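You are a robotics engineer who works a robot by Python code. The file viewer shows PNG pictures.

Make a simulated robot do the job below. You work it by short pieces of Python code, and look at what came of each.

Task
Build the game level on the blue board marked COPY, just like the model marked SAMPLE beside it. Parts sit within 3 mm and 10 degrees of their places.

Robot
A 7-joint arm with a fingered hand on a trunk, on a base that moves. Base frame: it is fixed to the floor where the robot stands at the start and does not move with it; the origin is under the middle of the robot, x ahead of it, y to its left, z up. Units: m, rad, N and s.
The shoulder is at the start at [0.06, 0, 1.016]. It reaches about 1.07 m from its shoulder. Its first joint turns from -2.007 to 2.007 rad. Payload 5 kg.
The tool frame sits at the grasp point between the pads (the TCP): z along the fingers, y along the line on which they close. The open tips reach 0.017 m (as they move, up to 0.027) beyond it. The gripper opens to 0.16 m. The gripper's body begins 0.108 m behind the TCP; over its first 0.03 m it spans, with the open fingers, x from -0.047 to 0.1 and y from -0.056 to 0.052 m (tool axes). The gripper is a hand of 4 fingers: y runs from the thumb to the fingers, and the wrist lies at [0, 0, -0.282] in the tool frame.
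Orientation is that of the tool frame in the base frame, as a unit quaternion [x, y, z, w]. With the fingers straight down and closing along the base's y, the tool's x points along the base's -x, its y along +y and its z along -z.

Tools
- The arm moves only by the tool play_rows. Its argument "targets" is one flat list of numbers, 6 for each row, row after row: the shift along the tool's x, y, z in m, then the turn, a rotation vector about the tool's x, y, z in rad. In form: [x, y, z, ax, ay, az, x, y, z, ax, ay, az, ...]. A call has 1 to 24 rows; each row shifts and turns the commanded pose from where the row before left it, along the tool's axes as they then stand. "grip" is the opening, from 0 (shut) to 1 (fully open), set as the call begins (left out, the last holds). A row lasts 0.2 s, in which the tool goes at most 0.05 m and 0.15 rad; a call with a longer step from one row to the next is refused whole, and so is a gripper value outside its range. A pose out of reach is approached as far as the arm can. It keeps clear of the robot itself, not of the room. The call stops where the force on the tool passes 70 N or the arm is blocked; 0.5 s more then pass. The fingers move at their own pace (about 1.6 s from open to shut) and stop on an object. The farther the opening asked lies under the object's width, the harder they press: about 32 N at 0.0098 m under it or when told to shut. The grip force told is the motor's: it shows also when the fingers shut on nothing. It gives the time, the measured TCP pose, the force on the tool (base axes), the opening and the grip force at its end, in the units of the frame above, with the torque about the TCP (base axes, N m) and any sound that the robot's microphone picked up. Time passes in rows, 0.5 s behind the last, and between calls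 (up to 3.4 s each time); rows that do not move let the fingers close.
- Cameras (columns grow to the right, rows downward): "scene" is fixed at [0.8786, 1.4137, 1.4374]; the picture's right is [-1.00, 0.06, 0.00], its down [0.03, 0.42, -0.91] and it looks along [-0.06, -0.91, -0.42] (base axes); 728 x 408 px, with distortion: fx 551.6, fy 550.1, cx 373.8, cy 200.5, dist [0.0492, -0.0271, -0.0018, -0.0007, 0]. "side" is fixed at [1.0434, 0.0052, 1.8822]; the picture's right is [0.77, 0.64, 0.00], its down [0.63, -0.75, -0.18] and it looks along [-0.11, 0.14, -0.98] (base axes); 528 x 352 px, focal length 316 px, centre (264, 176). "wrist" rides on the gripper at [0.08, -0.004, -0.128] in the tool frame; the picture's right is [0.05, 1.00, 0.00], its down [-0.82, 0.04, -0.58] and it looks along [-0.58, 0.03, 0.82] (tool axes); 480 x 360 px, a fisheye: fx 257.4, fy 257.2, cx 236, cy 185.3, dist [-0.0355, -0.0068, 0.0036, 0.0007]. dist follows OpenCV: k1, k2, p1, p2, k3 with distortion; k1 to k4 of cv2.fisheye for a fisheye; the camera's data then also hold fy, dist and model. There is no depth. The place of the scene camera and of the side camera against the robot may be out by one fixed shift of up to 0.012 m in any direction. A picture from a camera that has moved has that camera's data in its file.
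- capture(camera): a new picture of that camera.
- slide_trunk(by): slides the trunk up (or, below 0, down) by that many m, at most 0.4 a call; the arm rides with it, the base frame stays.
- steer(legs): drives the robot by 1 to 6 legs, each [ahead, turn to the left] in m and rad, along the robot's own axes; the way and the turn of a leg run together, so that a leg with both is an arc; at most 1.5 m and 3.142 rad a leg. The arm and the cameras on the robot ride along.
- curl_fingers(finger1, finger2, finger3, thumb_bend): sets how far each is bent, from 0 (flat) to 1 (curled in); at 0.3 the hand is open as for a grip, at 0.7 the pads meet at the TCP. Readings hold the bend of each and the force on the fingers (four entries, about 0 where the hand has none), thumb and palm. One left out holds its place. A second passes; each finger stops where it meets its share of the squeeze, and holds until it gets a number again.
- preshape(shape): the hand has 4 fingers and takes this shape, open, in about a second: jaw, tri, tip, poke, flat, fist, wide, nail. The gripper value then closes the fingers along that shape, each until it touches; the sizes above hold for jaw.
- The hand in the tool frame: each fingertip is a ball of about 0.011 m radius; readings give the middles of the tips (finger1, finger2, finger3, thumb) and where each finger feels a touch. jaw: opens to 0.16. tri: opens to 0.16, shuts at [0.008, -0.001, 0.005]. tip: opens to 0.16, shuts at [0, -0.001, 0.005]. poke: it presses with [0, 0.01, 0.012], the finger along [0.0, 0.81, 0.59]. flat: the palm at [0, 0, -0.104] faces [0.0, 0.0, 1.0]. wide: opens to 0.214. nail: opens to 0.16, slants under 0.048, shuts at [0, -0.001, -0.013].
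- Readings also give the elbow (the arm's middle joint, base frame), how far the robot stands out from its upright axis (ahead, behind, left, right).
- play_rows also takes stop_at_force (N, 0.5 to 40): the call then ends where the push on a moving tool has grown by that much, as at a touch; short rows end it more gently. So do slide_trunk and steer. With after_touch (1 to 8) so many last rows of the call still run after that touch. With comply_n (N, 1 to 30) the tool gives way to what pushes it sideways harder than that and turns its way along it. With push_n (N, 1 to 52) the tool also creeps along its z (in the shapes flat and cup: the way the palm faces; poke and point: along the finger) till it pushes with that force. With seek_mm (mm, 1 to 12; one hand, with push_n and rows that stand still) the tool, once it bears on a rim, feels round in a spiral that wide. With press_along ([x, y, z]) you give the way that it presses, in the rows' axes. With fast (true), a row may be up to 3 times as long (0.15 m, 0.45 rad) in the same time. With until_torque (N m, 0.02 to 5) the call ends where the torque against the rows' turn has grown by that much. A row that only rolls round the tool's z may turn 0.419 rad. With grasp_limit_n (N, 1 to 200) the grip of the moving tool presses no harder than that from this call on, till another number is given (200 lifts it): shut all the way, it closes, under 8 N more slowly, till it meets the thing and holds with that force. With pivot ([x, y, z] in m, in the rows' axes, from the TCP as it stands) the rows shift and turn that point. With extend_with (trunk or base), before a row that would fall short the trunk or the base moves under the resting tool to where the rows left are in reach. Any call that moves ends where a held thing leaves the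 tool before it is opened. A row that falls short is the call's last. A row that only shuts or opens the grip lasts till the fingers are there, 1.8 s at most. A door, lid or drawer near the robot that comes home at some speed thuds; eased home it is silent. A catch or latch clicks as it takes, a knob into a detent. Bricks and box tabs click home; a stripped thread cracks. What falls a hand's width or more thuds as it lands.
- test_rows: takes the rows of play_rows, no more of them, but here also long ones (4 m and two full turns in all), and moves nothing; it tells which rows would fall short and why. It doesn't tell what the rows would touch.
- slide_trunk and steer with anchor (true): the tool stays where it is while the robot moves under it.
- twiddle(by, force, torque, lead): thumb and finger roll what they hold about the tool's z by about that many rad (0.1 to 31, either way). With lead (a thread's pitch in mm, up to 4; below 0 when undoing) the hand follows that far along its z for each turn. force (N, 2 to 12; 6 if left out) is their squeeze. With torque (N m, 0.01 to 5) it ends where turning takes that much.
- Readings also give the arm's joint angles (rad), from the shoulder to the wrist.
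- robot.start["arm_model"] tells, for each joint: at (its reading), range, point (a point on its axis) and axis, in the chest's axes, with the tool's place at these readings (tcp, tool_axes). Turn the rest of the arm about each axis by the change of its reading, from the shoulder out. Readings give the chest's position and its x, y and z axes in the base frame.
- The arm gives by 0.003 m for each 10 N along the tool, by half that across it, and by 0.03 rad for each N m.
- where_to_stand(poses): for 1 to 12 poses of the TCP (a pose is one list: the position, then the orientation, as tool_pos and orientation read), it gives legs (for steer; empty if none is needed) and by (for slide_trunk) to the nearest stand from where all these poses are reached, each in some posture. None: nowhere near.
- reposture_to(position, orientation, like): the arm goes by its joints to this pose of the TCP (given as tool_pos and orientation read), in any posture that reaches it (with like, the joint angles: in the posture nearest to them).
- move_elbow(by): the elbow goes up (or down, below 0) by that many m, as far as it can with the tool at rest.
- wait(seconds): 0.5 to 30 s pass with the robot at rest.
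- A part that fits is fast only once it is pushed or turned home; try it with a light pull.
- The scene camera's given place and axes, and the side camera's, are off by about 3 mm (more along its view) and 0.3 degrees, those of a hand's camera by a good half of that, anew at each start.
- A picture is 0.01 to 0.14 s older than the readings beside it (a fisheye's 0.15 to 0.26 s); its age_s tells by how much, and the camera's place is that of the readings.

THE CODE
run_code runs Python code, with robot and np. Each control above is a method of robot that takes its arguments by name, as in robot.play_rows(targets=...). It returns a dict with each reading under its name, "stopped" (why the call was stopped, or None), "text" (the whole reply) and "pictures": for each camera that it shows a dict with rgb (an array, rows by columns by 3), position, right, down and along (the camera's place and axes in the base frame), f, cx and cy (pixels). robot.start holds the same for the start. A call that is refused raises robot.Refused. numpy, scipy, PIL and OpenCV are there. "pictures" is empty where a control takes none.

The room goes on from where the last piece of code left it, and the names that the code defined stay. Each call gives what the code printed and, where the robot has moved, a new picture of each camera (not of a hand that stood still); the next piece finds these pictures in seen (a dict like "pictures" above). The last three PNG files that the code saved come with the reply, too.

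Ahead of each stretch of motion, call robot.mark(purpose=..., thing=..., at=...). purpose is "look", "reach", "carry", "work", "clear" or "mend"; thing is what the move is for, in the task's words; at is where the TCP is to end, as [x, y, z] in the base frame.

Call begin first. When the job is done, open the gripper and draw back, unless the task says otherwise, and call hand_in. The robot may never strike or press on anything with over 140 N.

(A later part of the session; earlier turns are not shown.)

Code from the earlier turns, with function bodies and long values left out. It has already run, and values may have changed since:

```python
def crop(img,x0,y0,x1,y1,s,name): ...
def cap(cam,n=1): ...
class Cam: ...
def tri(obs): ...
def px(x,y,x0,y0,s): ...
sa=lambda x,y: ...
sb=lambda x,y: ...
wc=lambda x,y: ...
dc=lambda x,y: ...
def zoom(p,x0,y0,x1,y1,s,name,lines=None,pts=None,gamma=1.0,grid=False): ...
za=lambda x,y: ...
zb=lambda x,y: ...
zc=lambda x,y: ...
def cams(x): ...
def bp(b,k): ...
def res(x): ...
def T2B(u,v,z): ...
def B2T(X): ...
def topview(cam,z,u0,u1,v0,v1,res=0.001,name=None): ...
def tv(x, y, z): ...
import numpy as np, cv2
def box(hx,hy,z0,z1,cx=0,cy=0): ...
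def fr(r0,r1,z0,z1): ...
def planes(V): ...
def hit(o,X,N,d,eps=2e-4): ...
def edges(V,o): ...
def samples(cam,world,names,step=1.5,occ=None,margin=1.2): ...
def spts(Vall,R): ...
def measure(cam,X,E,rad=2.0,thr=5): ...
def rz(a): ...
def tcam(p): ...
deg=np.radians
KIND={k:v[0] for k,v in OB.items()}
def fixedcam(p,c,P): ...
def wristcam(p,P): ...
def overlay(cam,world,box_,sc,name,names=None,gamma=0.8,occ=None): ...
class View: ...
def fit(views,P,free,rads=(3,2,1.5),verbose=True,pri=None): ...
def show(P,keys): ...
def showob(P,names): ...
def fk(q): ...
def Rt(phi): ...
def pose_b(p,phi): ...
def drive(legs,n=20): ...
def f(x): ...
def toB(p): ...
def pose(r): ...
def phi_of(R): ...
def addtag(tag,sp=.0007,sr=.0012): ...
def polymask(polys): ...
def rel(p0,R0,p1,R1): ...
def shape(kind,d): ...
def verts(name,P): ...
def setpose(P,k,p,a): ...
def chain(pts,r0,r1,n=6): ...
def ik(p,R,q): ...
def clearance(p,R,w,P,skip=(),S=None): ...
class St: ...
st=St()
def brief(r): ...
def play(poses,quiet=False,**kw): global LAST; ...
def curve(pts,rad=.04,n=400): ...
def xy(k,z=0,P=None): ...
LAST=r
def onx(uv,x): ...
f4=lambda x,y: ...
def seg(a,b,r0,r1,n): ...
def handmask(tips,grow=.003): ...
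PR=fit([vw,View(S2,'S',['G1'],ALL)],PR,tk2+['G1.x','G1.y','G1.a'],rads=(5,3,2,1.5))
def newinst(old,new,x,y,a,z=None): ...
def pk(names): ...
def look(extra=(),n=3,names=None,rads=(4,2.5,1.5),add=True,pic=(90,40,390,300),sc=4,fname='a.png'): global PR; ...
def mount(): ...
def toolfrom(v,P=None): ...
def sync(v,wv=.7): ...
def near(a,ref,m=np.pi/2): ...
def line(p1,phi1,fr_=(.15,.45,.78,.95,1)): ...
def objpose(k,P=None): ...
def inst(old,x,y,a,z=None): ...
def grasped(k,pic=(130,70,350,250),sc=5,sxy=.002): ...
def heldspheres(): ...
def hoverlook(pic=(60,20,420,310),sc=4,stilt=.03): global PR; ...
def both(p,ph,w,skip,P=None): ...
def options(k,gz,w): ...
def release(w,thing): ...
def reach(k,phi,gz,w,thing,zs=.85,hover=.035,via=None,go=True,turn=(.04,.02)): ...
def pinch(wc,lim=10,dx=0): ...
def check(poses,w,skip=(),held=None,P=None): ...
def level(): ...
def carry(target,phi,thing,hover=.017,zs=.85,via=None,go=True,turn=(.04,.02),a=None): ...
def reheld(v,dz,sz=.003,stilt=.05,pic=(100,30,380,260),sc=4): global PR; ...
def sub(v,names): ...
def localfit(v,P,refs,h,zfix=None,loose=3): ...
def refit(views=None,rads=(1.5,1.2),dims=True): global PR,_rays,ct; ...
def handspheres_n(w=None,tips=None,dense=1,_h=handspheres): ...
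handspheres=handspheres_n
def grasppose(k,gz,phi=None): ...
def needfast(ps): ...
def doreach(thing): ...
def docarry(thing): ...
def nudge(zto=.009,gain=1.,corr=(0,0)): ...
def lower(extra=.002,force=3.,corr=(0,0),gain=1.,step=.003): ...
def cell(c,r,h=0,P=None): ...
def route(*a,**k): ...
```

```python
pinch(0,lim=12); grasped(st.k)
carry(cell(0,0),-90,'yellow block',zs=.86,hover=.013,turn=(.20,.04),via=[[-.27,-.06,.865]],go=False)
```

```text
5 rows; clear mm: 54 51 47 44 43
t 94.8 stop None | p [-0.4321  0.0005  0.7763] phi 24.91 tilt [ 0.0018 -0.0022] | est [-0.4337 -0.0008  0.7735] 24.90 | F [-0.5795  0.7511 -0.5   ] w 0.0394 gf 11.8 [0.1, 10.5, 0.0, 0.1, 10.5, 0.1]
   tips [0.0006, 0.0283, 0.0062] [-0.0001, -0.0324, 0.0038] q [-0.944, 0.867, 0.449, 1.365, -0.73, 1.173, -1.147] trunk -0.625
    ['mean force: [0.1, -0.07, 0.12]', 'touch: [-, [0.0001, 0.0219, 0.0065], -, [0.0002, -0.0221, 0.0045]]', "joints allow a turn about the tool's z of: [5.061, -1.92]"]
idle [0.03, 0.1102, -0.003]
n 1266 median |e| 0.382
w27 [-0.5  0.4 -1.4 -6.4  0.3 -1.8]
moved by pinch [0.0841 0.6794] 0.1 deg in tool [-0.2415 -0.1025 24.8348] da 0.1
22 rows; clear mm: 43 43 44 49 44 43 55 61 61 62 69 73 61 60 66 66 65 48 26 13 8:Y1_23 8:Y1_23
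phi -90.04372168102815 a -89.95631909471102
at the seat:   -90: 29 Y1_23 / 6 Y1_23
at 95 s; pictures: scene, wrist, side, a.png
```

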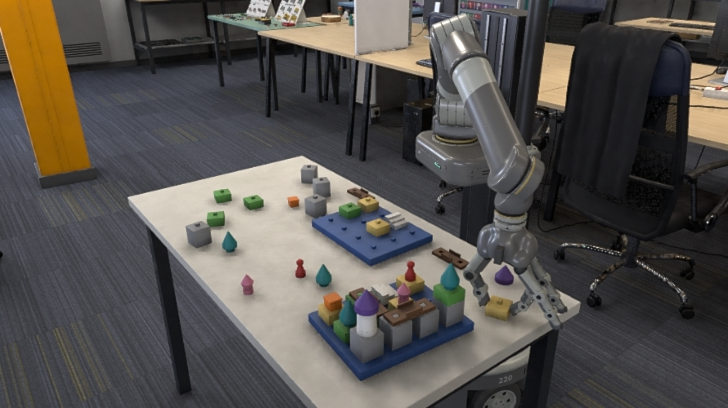

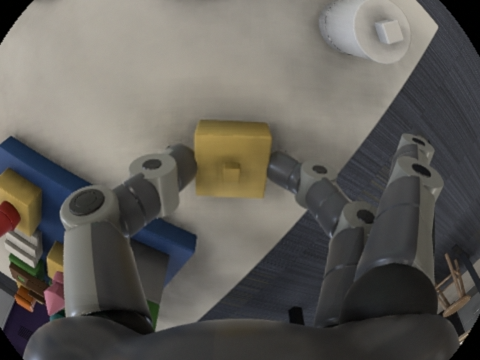

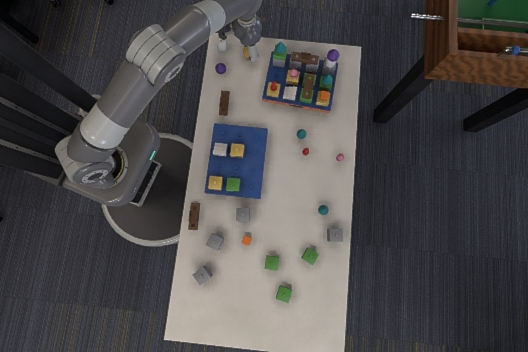

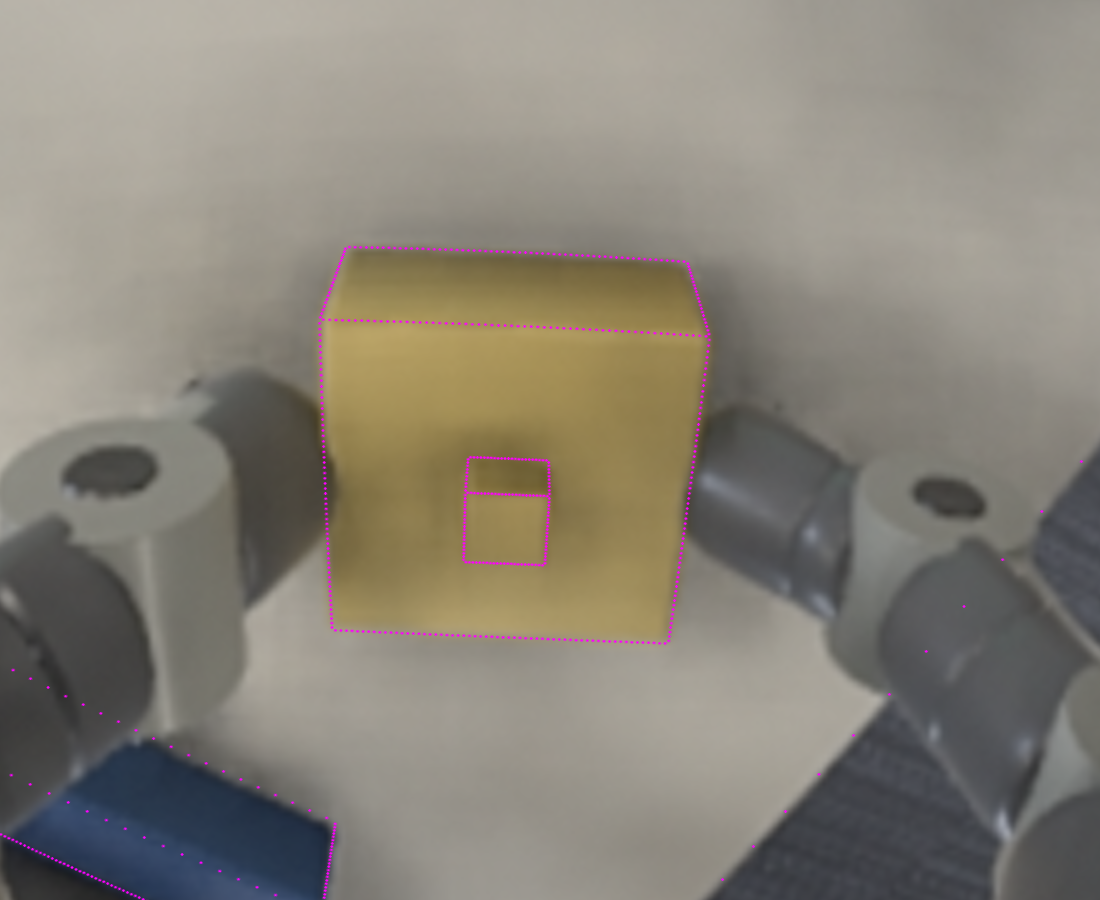

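```python
_hs=handspheres
def handspheres(w=None,tips=None,dense=1):
    if tips is None: tips=[(.03,.124,-.0145),(0,w/2+.010,.006),(-.03,.124,-.0145),(0,-w/2-.012,.004)]
    f=np.array(tips[1],float); t=np.array(tips[3],float); d=dense
    a=np.radians(np.interp(f[1],[.011,.041,.09],[54,33,-18])); dip=f+.026*np.array([0,np.sin(a),-np.cos(a)]); pip=np.array([0,np.interp(f[1],[.011,.041,.09],[.05,.062,.066]),np.interp(f[1],[.011,.041,.09],[-.048,-.056,-.057])])
    a=np.radians(np.interp(-t[1],[.013,.044,.093],[45,22,-12])); ip=t+.025*np.array([0,-np.sin(a),-np.cos(a)]); mp=np.array([0,-np.interp(-t[1],[.013,.044,.093],[.058,.070,.071]),-.056])
    S=[seg(f,dip,.011,.0115,4*d),seg(dip,pip,.0145,.015,5*d),seg(pip,(0,.035,-.11),.015,.014,5*d),seg(t,ip,.011,.0125,4*d),seg(ip,mp,.016,.018,5*d),seg(mp,(0,-.04,-.115),.018,.016,5*d)]
    for i in (0,2):
        q=np.array(tips[i],float); x=q[0]; s_=np.clip((.124-q[1])/.027,0,1.3); di=np.array([x,.103-.016*s_,-.036+.017*s_]); pi_=np.array([x,.074-.007*s_,-.066+.008*s_])
        S+=[seg(q,di,.011,.0115,4*d),seg(di,pi_,.0145,.015,5*d),seg(pi_,(x,.036,-.11),.015,.016,5*d)]
    if dense==1:
        S.append(np.array([[x,y_,-.128,.022] for x in (-.03,0,.03,.06,.085) for y_ in (-.03,0,.03)]))
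        S+=[[[x,f[1]+.003,f[2]+.0115,.002] for x in(-.006,.006)],[[x,t[1]-.004,t[2]+.0135,.002] for x in(-.006,.006)]]
    return np.concatenate(S)
carry(cell(0,0),-90,'yellow block',zs=.86,hover=.013,turn=(.20,.04),via=[[-.27,-.06,.865]])
```

```text
22 rows; clear mm: 35 37 44 49 44 43 55 61 61 62 69 73 61 60 66 66 65 48 26 13 8:Y1_23 8:Y1_23
phi -90.04372168102815 a -89.95631909471102
at the seat:   -90: 29 Y1_23 / 4 Y1_23
t 99.4 stop None | p [-0.0941 -0.0569  0.8106] phi -89.87 tilt [ 0.0019 -0.0035] | est [-0.0943 -0.0587  0.8096] -90.04 | F [-0.8313  0.1974 -1.4   ] w 0.0394 gf 12.5 [0.0, 10.6, 0.0, 0.0, 10.7, 0.0]
   tips [0.0006, 0.0283, 0.0062] [-0.0001, -0.0324, 0.0038] q [-0.642, 0.213, 0.169, 2.3, -0.26, 0.735, 0.374] trunk -0.625
    ['touch: [-, [0.0006, 0.022, 0.0056], -, [0.0006, -0.0222, 0.0039]]', "joints allow a turn about the tool's z of: [2.793, -4.014]"]
idle [0.0307, 0.0982, 0.0033]
n 1219 median |e| 0.256
n 236 median |e| 0.213
w28 [ 0.5  0.1  3.1  0.8 -1.4  0.2] held - predicted [0.02 0.14 0.13] da -0.3 tilt deg [-0.4  0.1]
held - target [ 1.72  1.89 18.02] yaw 0.1
at 99 s; pictures: scene, wrist, side, a.png
```

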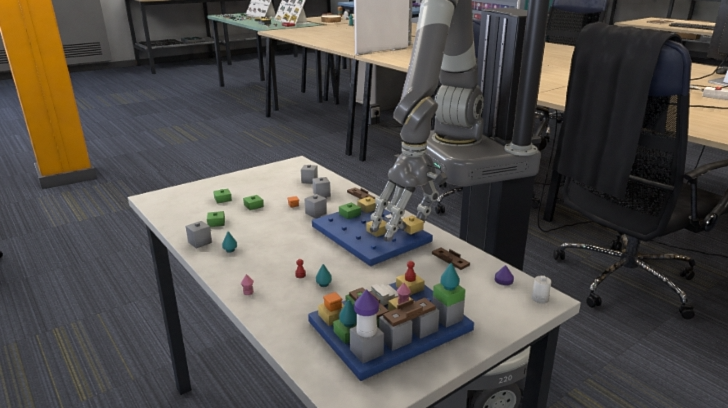

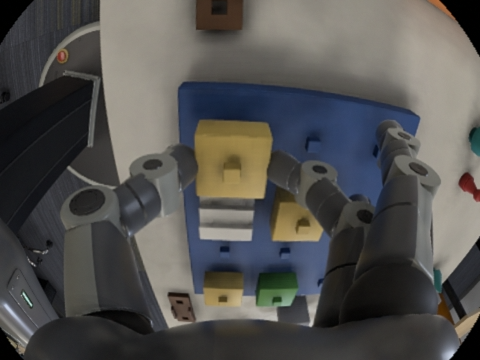

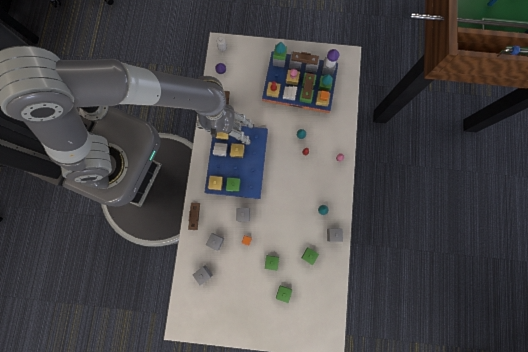

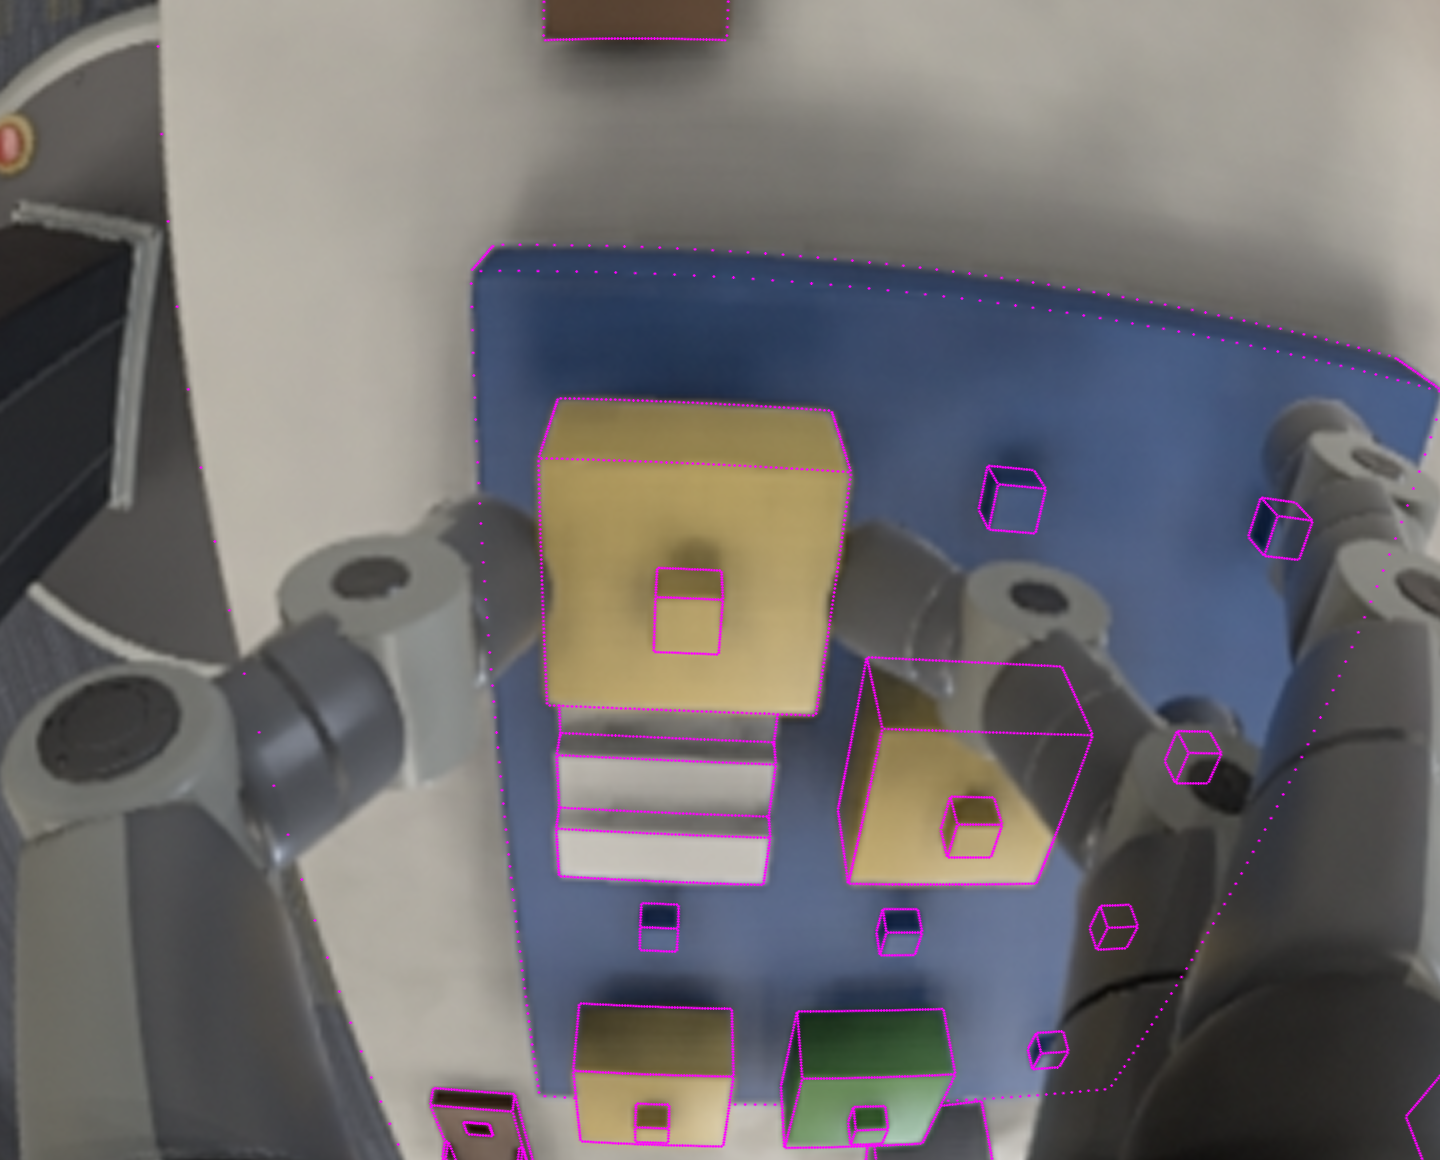

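```python
def nudge(zto=.0105,gain=1.,corr=(0,0)):
    p,R=objpose(st.held); t,a=st.target; d=(t-p)*gain; d[:2]+=corr; d[2]=t[2]+zto-p[2]
    da=0 if KIND[st.held] in('tree','pink','red','roof') or abs(a-PR[st.held+'.a'])<deg(.8) else a-PR[st.held+'.a']
    p0=p.copy(); play([(st.p+d*[1,1,.5],st.phi+da),(st.p+d,st.phi+da),(st.p+d,st.phi+da)],quiet=True)
    st.v=hoverlook(); print('asked',(d*1000).round(2),'got',((objpose(st.held)[0]-p0)*1000).round(2),'F',LAST['contact_force'])
nudge(.011)
```

```text
n 1144 median |e| 0.268
n 230 median |e| 0.174
w29 [ 0.  -1.7  1.9  1.6 -0.7  0.3] held - predicted [0.   0.12 0.13] da -0.3 tilt deg [-0.3  0.1]
held - target [-0.88 -0.11  9.38] yaw 0.1
asked [-1.72 -1.89 -7.02] got [-2.6  -2.   -8.64] F [0.0, 0.1, -0.1]
at 100 s; pictures: scene, wrist, side, a.png
```

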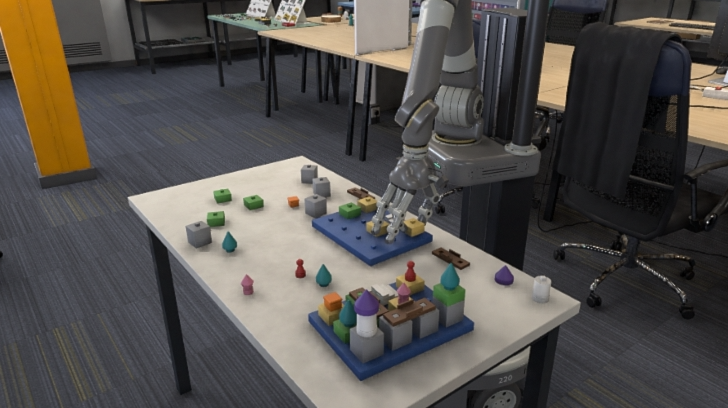

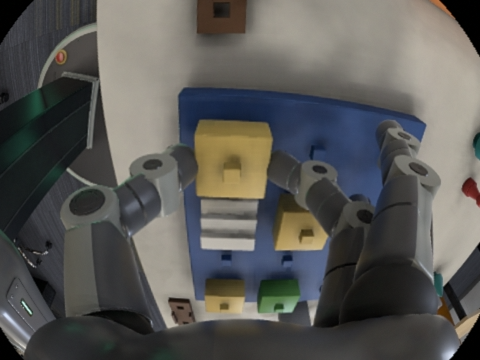

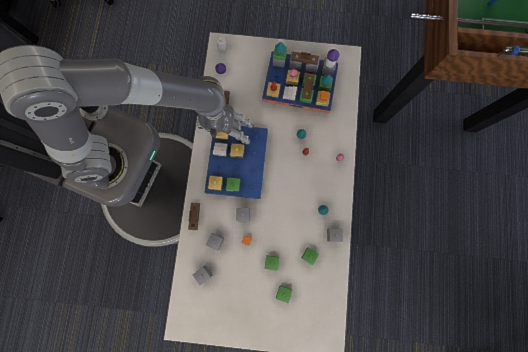

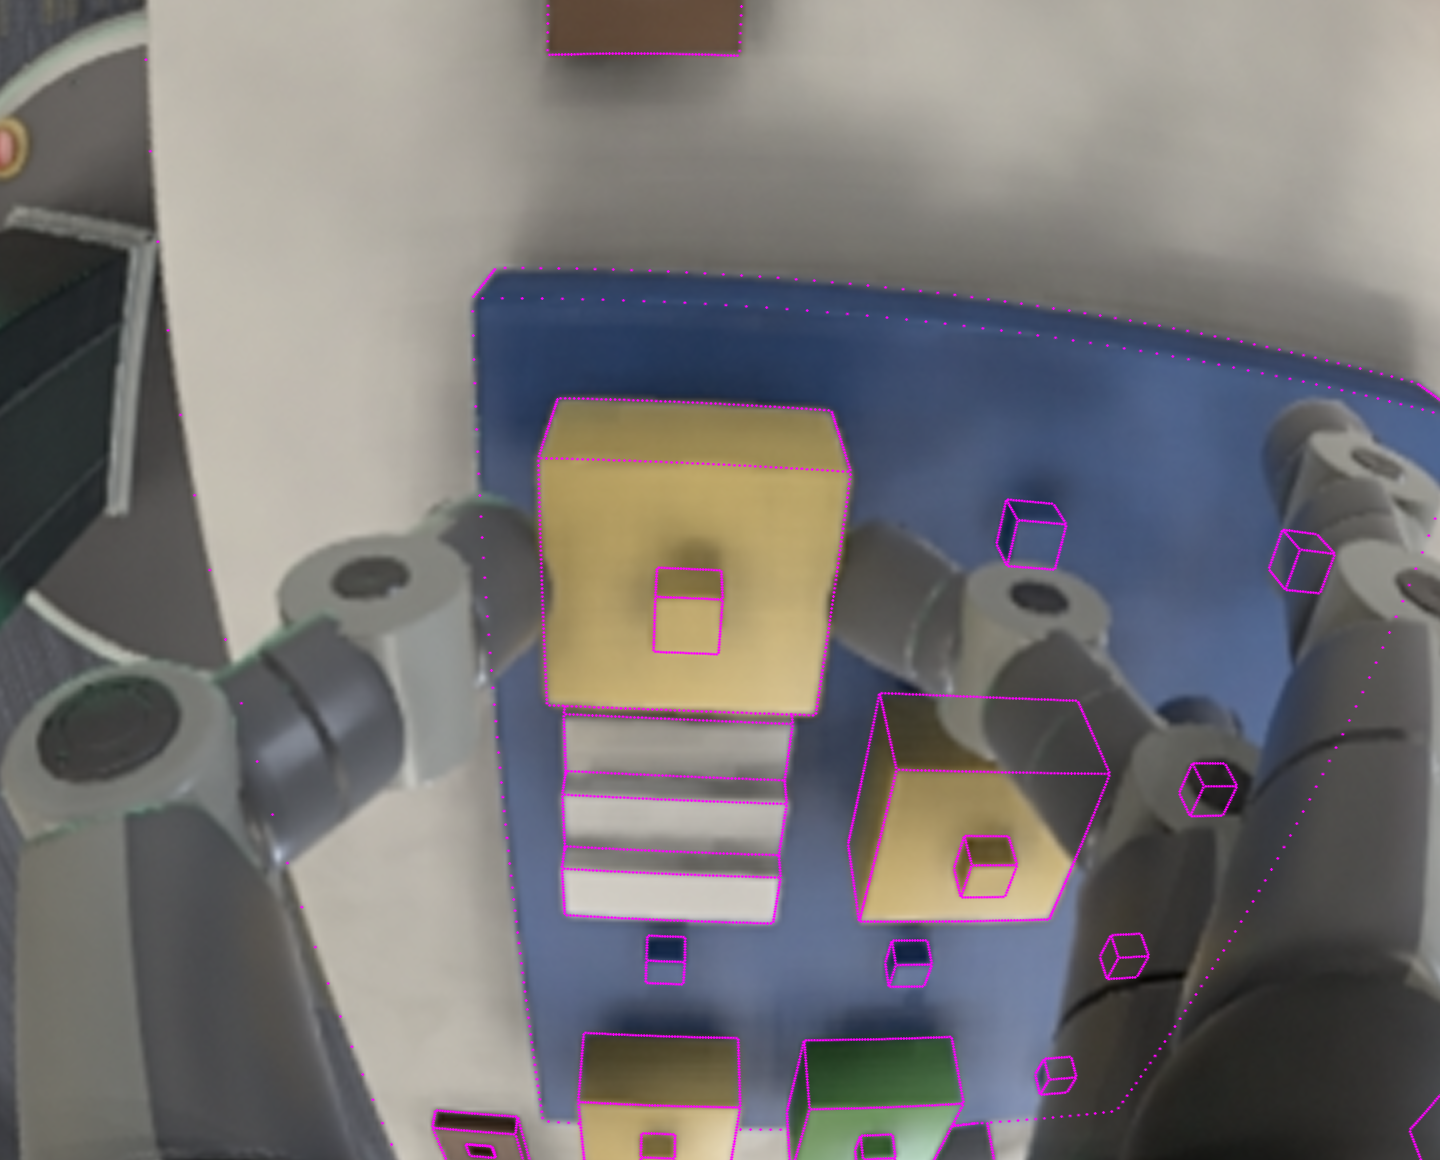

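```python
def lower(extra=.002,force=3.,corr=(0,0),gain=1.,step=.003):
    p,R=objpose(st.held); t,a=st.target; d=t-p; d[:2]=d[:2]*gain+corr
    da=0 if KIND[st.held] in('tree','pink','red','roof','tower') or abs(a-PR[st.held+'.a'])<deg(.8) else a-PR[st.held+'.a']
    H=-d[2]; zs=list(np.linspace(0,H+extra,max(2,int(np.ceil((H+extra)/step)))+1)[1:])
    if H<.0115 and np.linalg.norm(d[:2])>.0003: zs=[.0003,.001]+zs
    ps=[(st.p+[d[0],d[1],-z],st.phi+da) for z in zs]
    r=play(ps,stop_at_force=force); st.v=hoverlook(pic=(100,30,380,260),sc=4)
lower()
```

```text
t 101.8 stop stopped in row 6: the force on the tool changed by as much as was asked; the commanded pose now lies on the row's line, as far along as the tool got | p [-0.095  -0.0592  0.7963] phi -89.71 tilt [ 0.0028 -0.0053] | est [-0.095  -0.0592  0.7963] -89.71 | F [-0.1674 -0.249   1.5   ] w 0.0393 gf 11.9 [0.0, 11.2, 0.0, 0.0, 11.3, 0.1]
   tips [0.0001, 0.0302, 0.0065] [-0.0001, -0.0324, 0.0038] q [-0.653, 0.241, 0.168, 2.313, -0.258, 0.688, 0.405] trunk -0.625
    ['touch: [-, [0.0007, 0.0221, 0.0056], -, [-0.0001, -0.022, 0.0046]]', "joints allow a turn about the tool's z of: [3.491, -4.014]", "stopped in row 6: the force on the tool changed by as much as was asked; the commanded pose now lies on the row's line, as far along as the tool got"]
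n 1096 median |e| 0.284
n 237 median |e| 0.215
w30 [ 1.3 -1.  -1.2 -0.6 -1.3  2.1] held - predicted [0.06 0.47 0.32] da -0.1 tilt deg [ 0.3 -0.1]
held - target [-0.21 -0.16  0.24] yaw 0.4
at 102 s; pictures: scene, wrist, side, a.png
```

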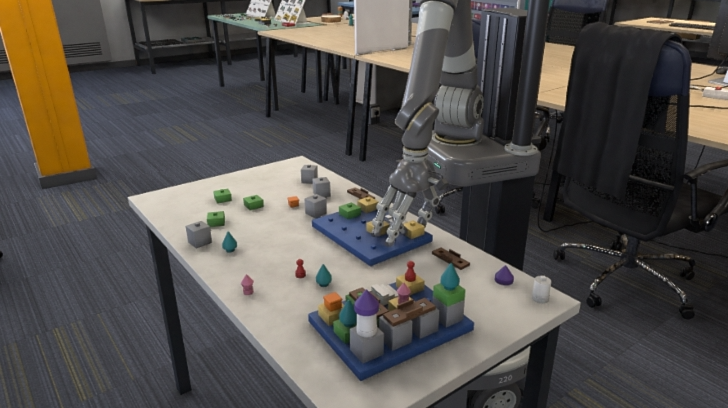

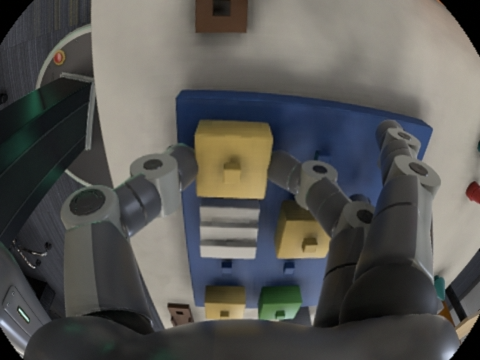

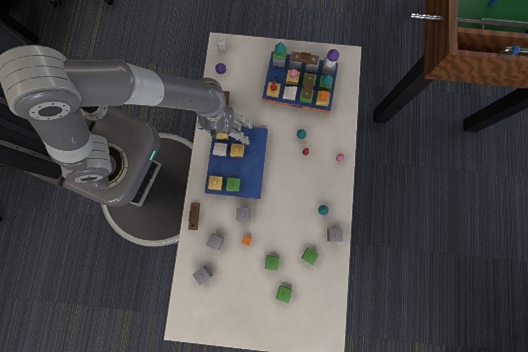

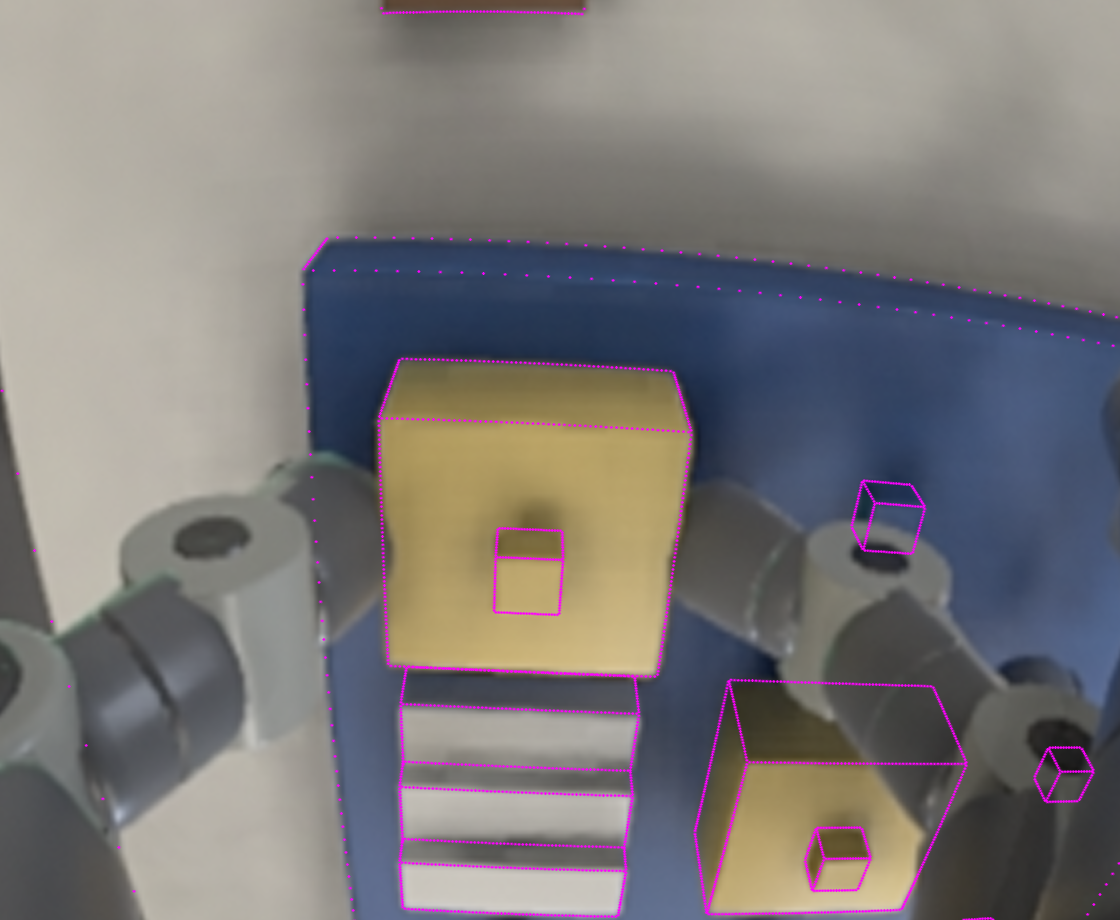

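```python
release(.058,'yellow block')
options('G2',.0185,.058)
reach('G2',-115,.0185,.058,'green block',zs=.865,hover=.04)
```

```text
t 103.3 stop None | p [-0.0949 -0.0593  0.796 ] phi -89.71 tilt [ 0.0028 -0.0053] | est [-0.0949 -0.0597  0.7962] -89.67 | F [ 0.1688  0.6095 -0.3   ] w 0.0579 gf 0.0 [0.1, 0.0, 0.0, 0.0, 0.1, 0.0]
   tips [-0.0004, 0.0388, 0.0064] [0.0003, -0.0401, 0.0035] q [-0.651, 0.241, 0.168, 2.313, -0.258, 0.688, 0.405] trunk -0.625
    ['mean force: [0.13, -0.14, 0.55]', "joints allow a turn about the tool's z of: [3.491, -4.014]"]
idle [0.0303, 0.1242, -0.0137]
G2  -205: 8 G4 / 21 S4
G2  -115: 57 G3 / 51 S4
G2   -25: -14 S4 / -23 S4
G2    65: 32 G3 / 19 G3
20 rows; clear mm: 6:Y3_28 10:Y3_28 27 43 46 50 50 52 52 64 67 72 68 66 65 62 50 36 28 28
phi -115.06244882461468
t 107.7 stop None | p [0.3091 0.2903 0.8117] phi -115.48 tilt [0.0003 0.0063] | est [0.3091 0.2903 0.8117] -115.48 | F [-0.1388 -0.0272 -0.2   ] w 0.0576 gf 0.0 [0.0, 0.1, 0.0, 0.0, 0.0, 0.0]
   tips [-0.0004, 0.0388, 0.0064] [0.0003, -0.0401, 0.0035] q [-0.033, 0.96, -0.101, 1.0, -0.307, 1.405, -0.316] trunk -0.625
    ["joints allow a turn about the tool's z of: [4.363, -2.967]"]
n 778 median |e| 0.234
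w31 [ 1.1  2.   0.5 -1.5 -0.4  0.2]
shift [-0.0155  0.1014] -0.5
at 108 s; pictures: scene, wrist, side, a.png
```

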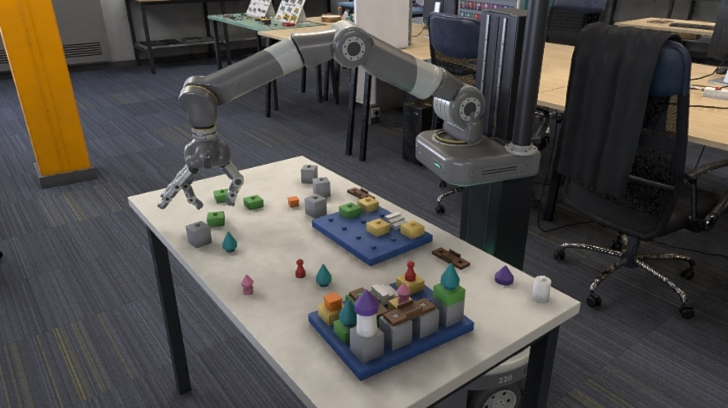

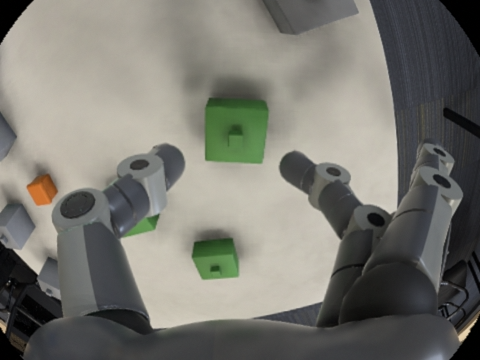

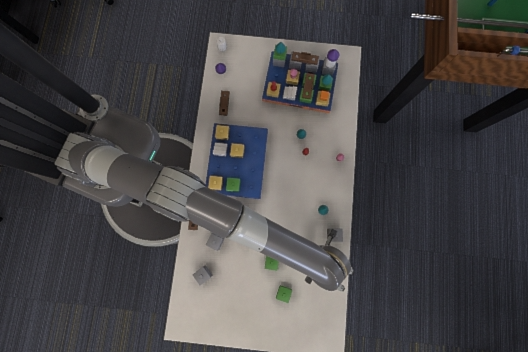

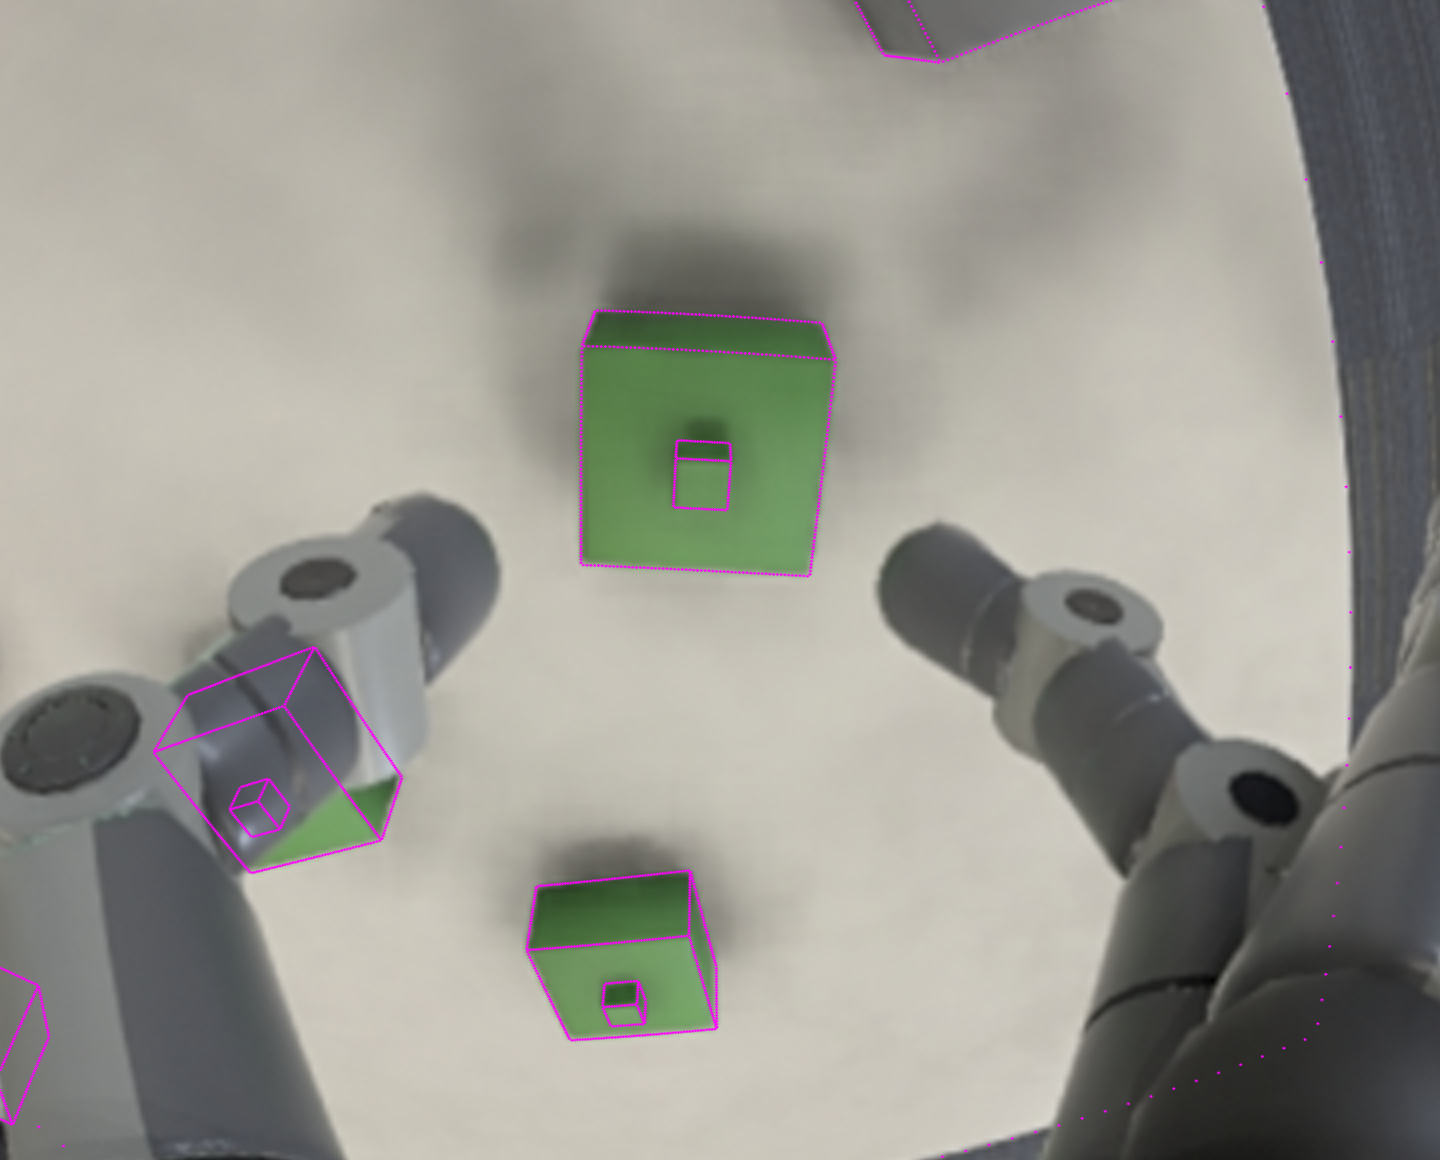

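```python
pinch(0,lim=12); grasped(st.k)
if LAST['grip_width']>.036: carry(cell(2,1),-90,'green block',zs=.86,hover=.015,turn=(.05,.05))
```

```text
5 rows; clear mm: 67 65 60 58 58
t 110.5 stop None | p [0.3082 0.2954 0.7736] phi -115.48 tilt [0.0003 0.0063] | est [0.3079 0.294  0.7735] -115.53 | F [-0.3892 -0.2203  0.4   ] w 0.0392 gf 12.4 [0.0, 10.5, 0.1, 0.0, 10.4, 0.1]
   tips [-0.0004, 0.029, 0.0057] [-0.0001, -0.0328, 0.0036] q [-0.035, 1.016, -0.094, 0.997, -0.283, 1.339, -0.286] trunk -0.625
    ['mean force: [-0.19, 0.04, 0.05]', 'touch: [-, [0.0005, 0.0211, 0.0064], -, [-0.0003, -0.0228, 0.0041]]', "joints allow a turn about the tool's z of: [4.014, -2.967]"]
idle [0.0294, 0.114, -0.0066]
n 752 median |e| 0.236
w32 [ 0.4  0.1  0.5  1.4 -0.9  2.8]
moved by pinch [0.5172 0.5065] -0.1 deg in tool [-0.5136 -0.4735 23.6441] da 89.7
18 rows; clear mm: 53 55 55 56 54 48 53 69 58 46 46 39 34 33 21 18 15 15
phi -89.67852980951919 a 0.043680905288985994
at the seat:   -90: 28 stairs_19 / 27 stairs_19
t 114.3 stop None | p [0.0281 0.0038 0.8084] phi -89.97 tilt [-0.0036  0.0026] | est [0.0288 0.0032 0.8095] -89.68 | F [0.5279 0.2475 0.2   ] w 0.0392 gf 12.1 [0.1, 10.6, 0.0, 0.0, 10.6, 0.0]
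   tips [-0.0004, 0.029, 0.0057] [-0.0001, -0.0328, 0.0036] q [-0.374, 0.25, 0.084, 2.246, -0.227, 0.754, -0.012] trunk -0.625
    ['touch: [-, [0.0003, 0.02, 0.0056], -, [0.0005, -0.023, 0.0037]]', "joints allow a turn about the tool's z of: [5.061, -3.665]"]
idle [0.03, 0.0951, 0.0039]
n 1588 median |e| 0.26
n 235 median |e| 0.288
w33 [ 1.2 -0.4  3.   0.1 -1.6 -1.1] held - predicted [-0.16  0.16  0.18] da 0.2 tilt deg [-0.2 -0.2]
held - target [-0.21  0.5  18.74] yaw -0.2
at 114 s; pictures: scene, wrist, side, a.png
```

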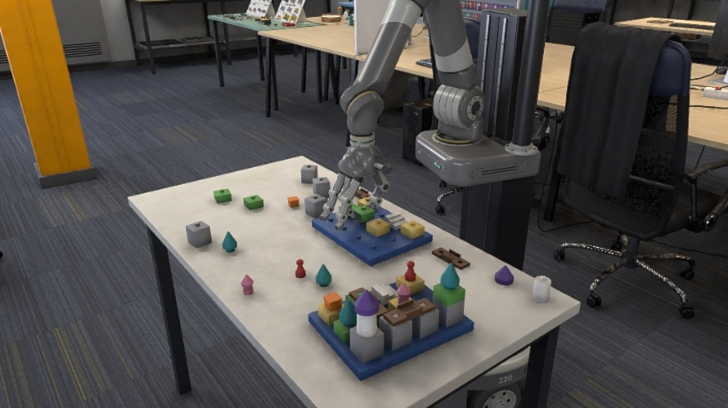

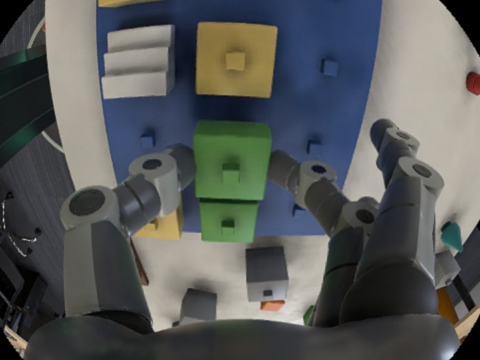

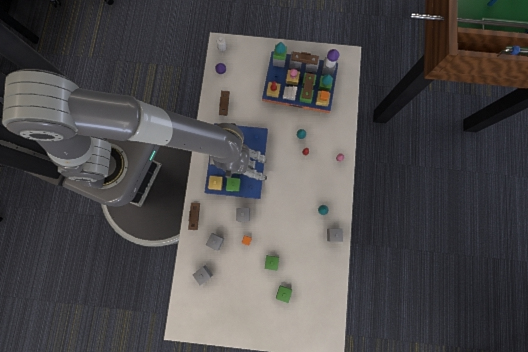

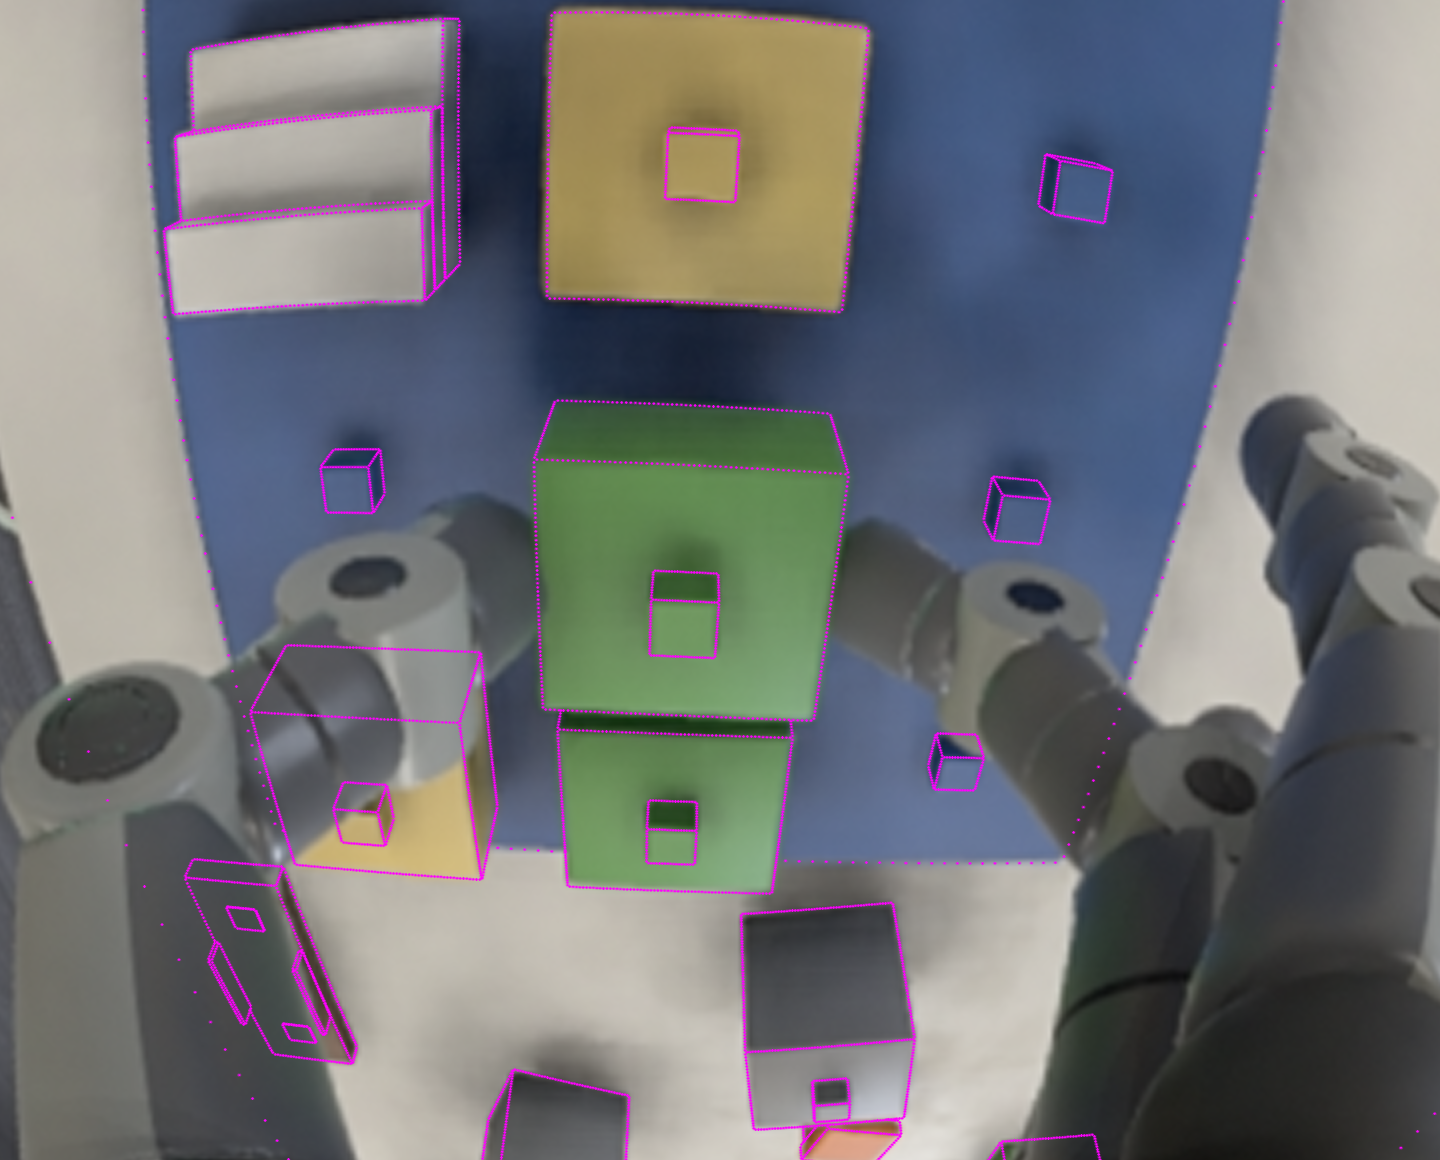

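```python
nudge(.012)
def off(): return (objpose(st.held)[0]-st.target[0])
if np.abs(off()[:2]).max()<.001: lower()
```

```text
n 1573 median |e| 0.282
n 236 median |e| 0.249
w34 [ 1.5 -0.8 -1.2 -0.7 -1.4  1.2] held - predicted [-0.31  0.31  0.4 ] da 0.4 tilt deg [ 0.5 -0.2]
held - target [0.04 0.01 8.5 ] yaw -0.0
asked [ 0.21 -0.5  -6.74] got [  0.25  -0.48 -10.24] F [-0.1, -0.7, -0.4]
t 116.7 stop stopped in row 4: the force on the tool changed by as much as was asked; the commanded pose now lies on the row's line, as far along as the tool got | p [0.0288 0.004  0.7954] phi -89.97 tilt [-0.0036  0.0026] | est [0.0288 0.004  0.7954] -89.97 | F [ 0.6911 -0.5852  1.7   ] w 0.0391 gf 11.9 [0.0, 10.7, 0.0, 0.1, 11.0, 0.0]
   tips [-0.0004, 0.029, 0.0057] [-0.0001, -0.0328, 0.0036] q [-0.374, 0.281, 0.082, 2.253, -0.22, 0.707, 0.003] trunk -0.625
    ['touch: [-, [-0.0006, 0.0215, 0.0058], -, [0.0003, -0.0238, 0.0034]]', "joints allow a turn about the tool's z of: [5.061, -3.665]", "stopped in row 4: the force on the tool changed by as much as was asked; the commanded pose now lies on the row's line, as far along as the tool got"]
n 1578 median |e| 0.315
n 236 median |e| 0.261
w35 [ 1.8 -1.1 -0.2  0.9 -0.5 -0.8] held - predicted [-0.12  0.28  0.44] da 0.7 tilt deg [ 0.4 -0.5]
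held - target [0.11 0.46 0.13] yaw 0.2
at 117 s; pictures: scene, wrist, side, a.png
```

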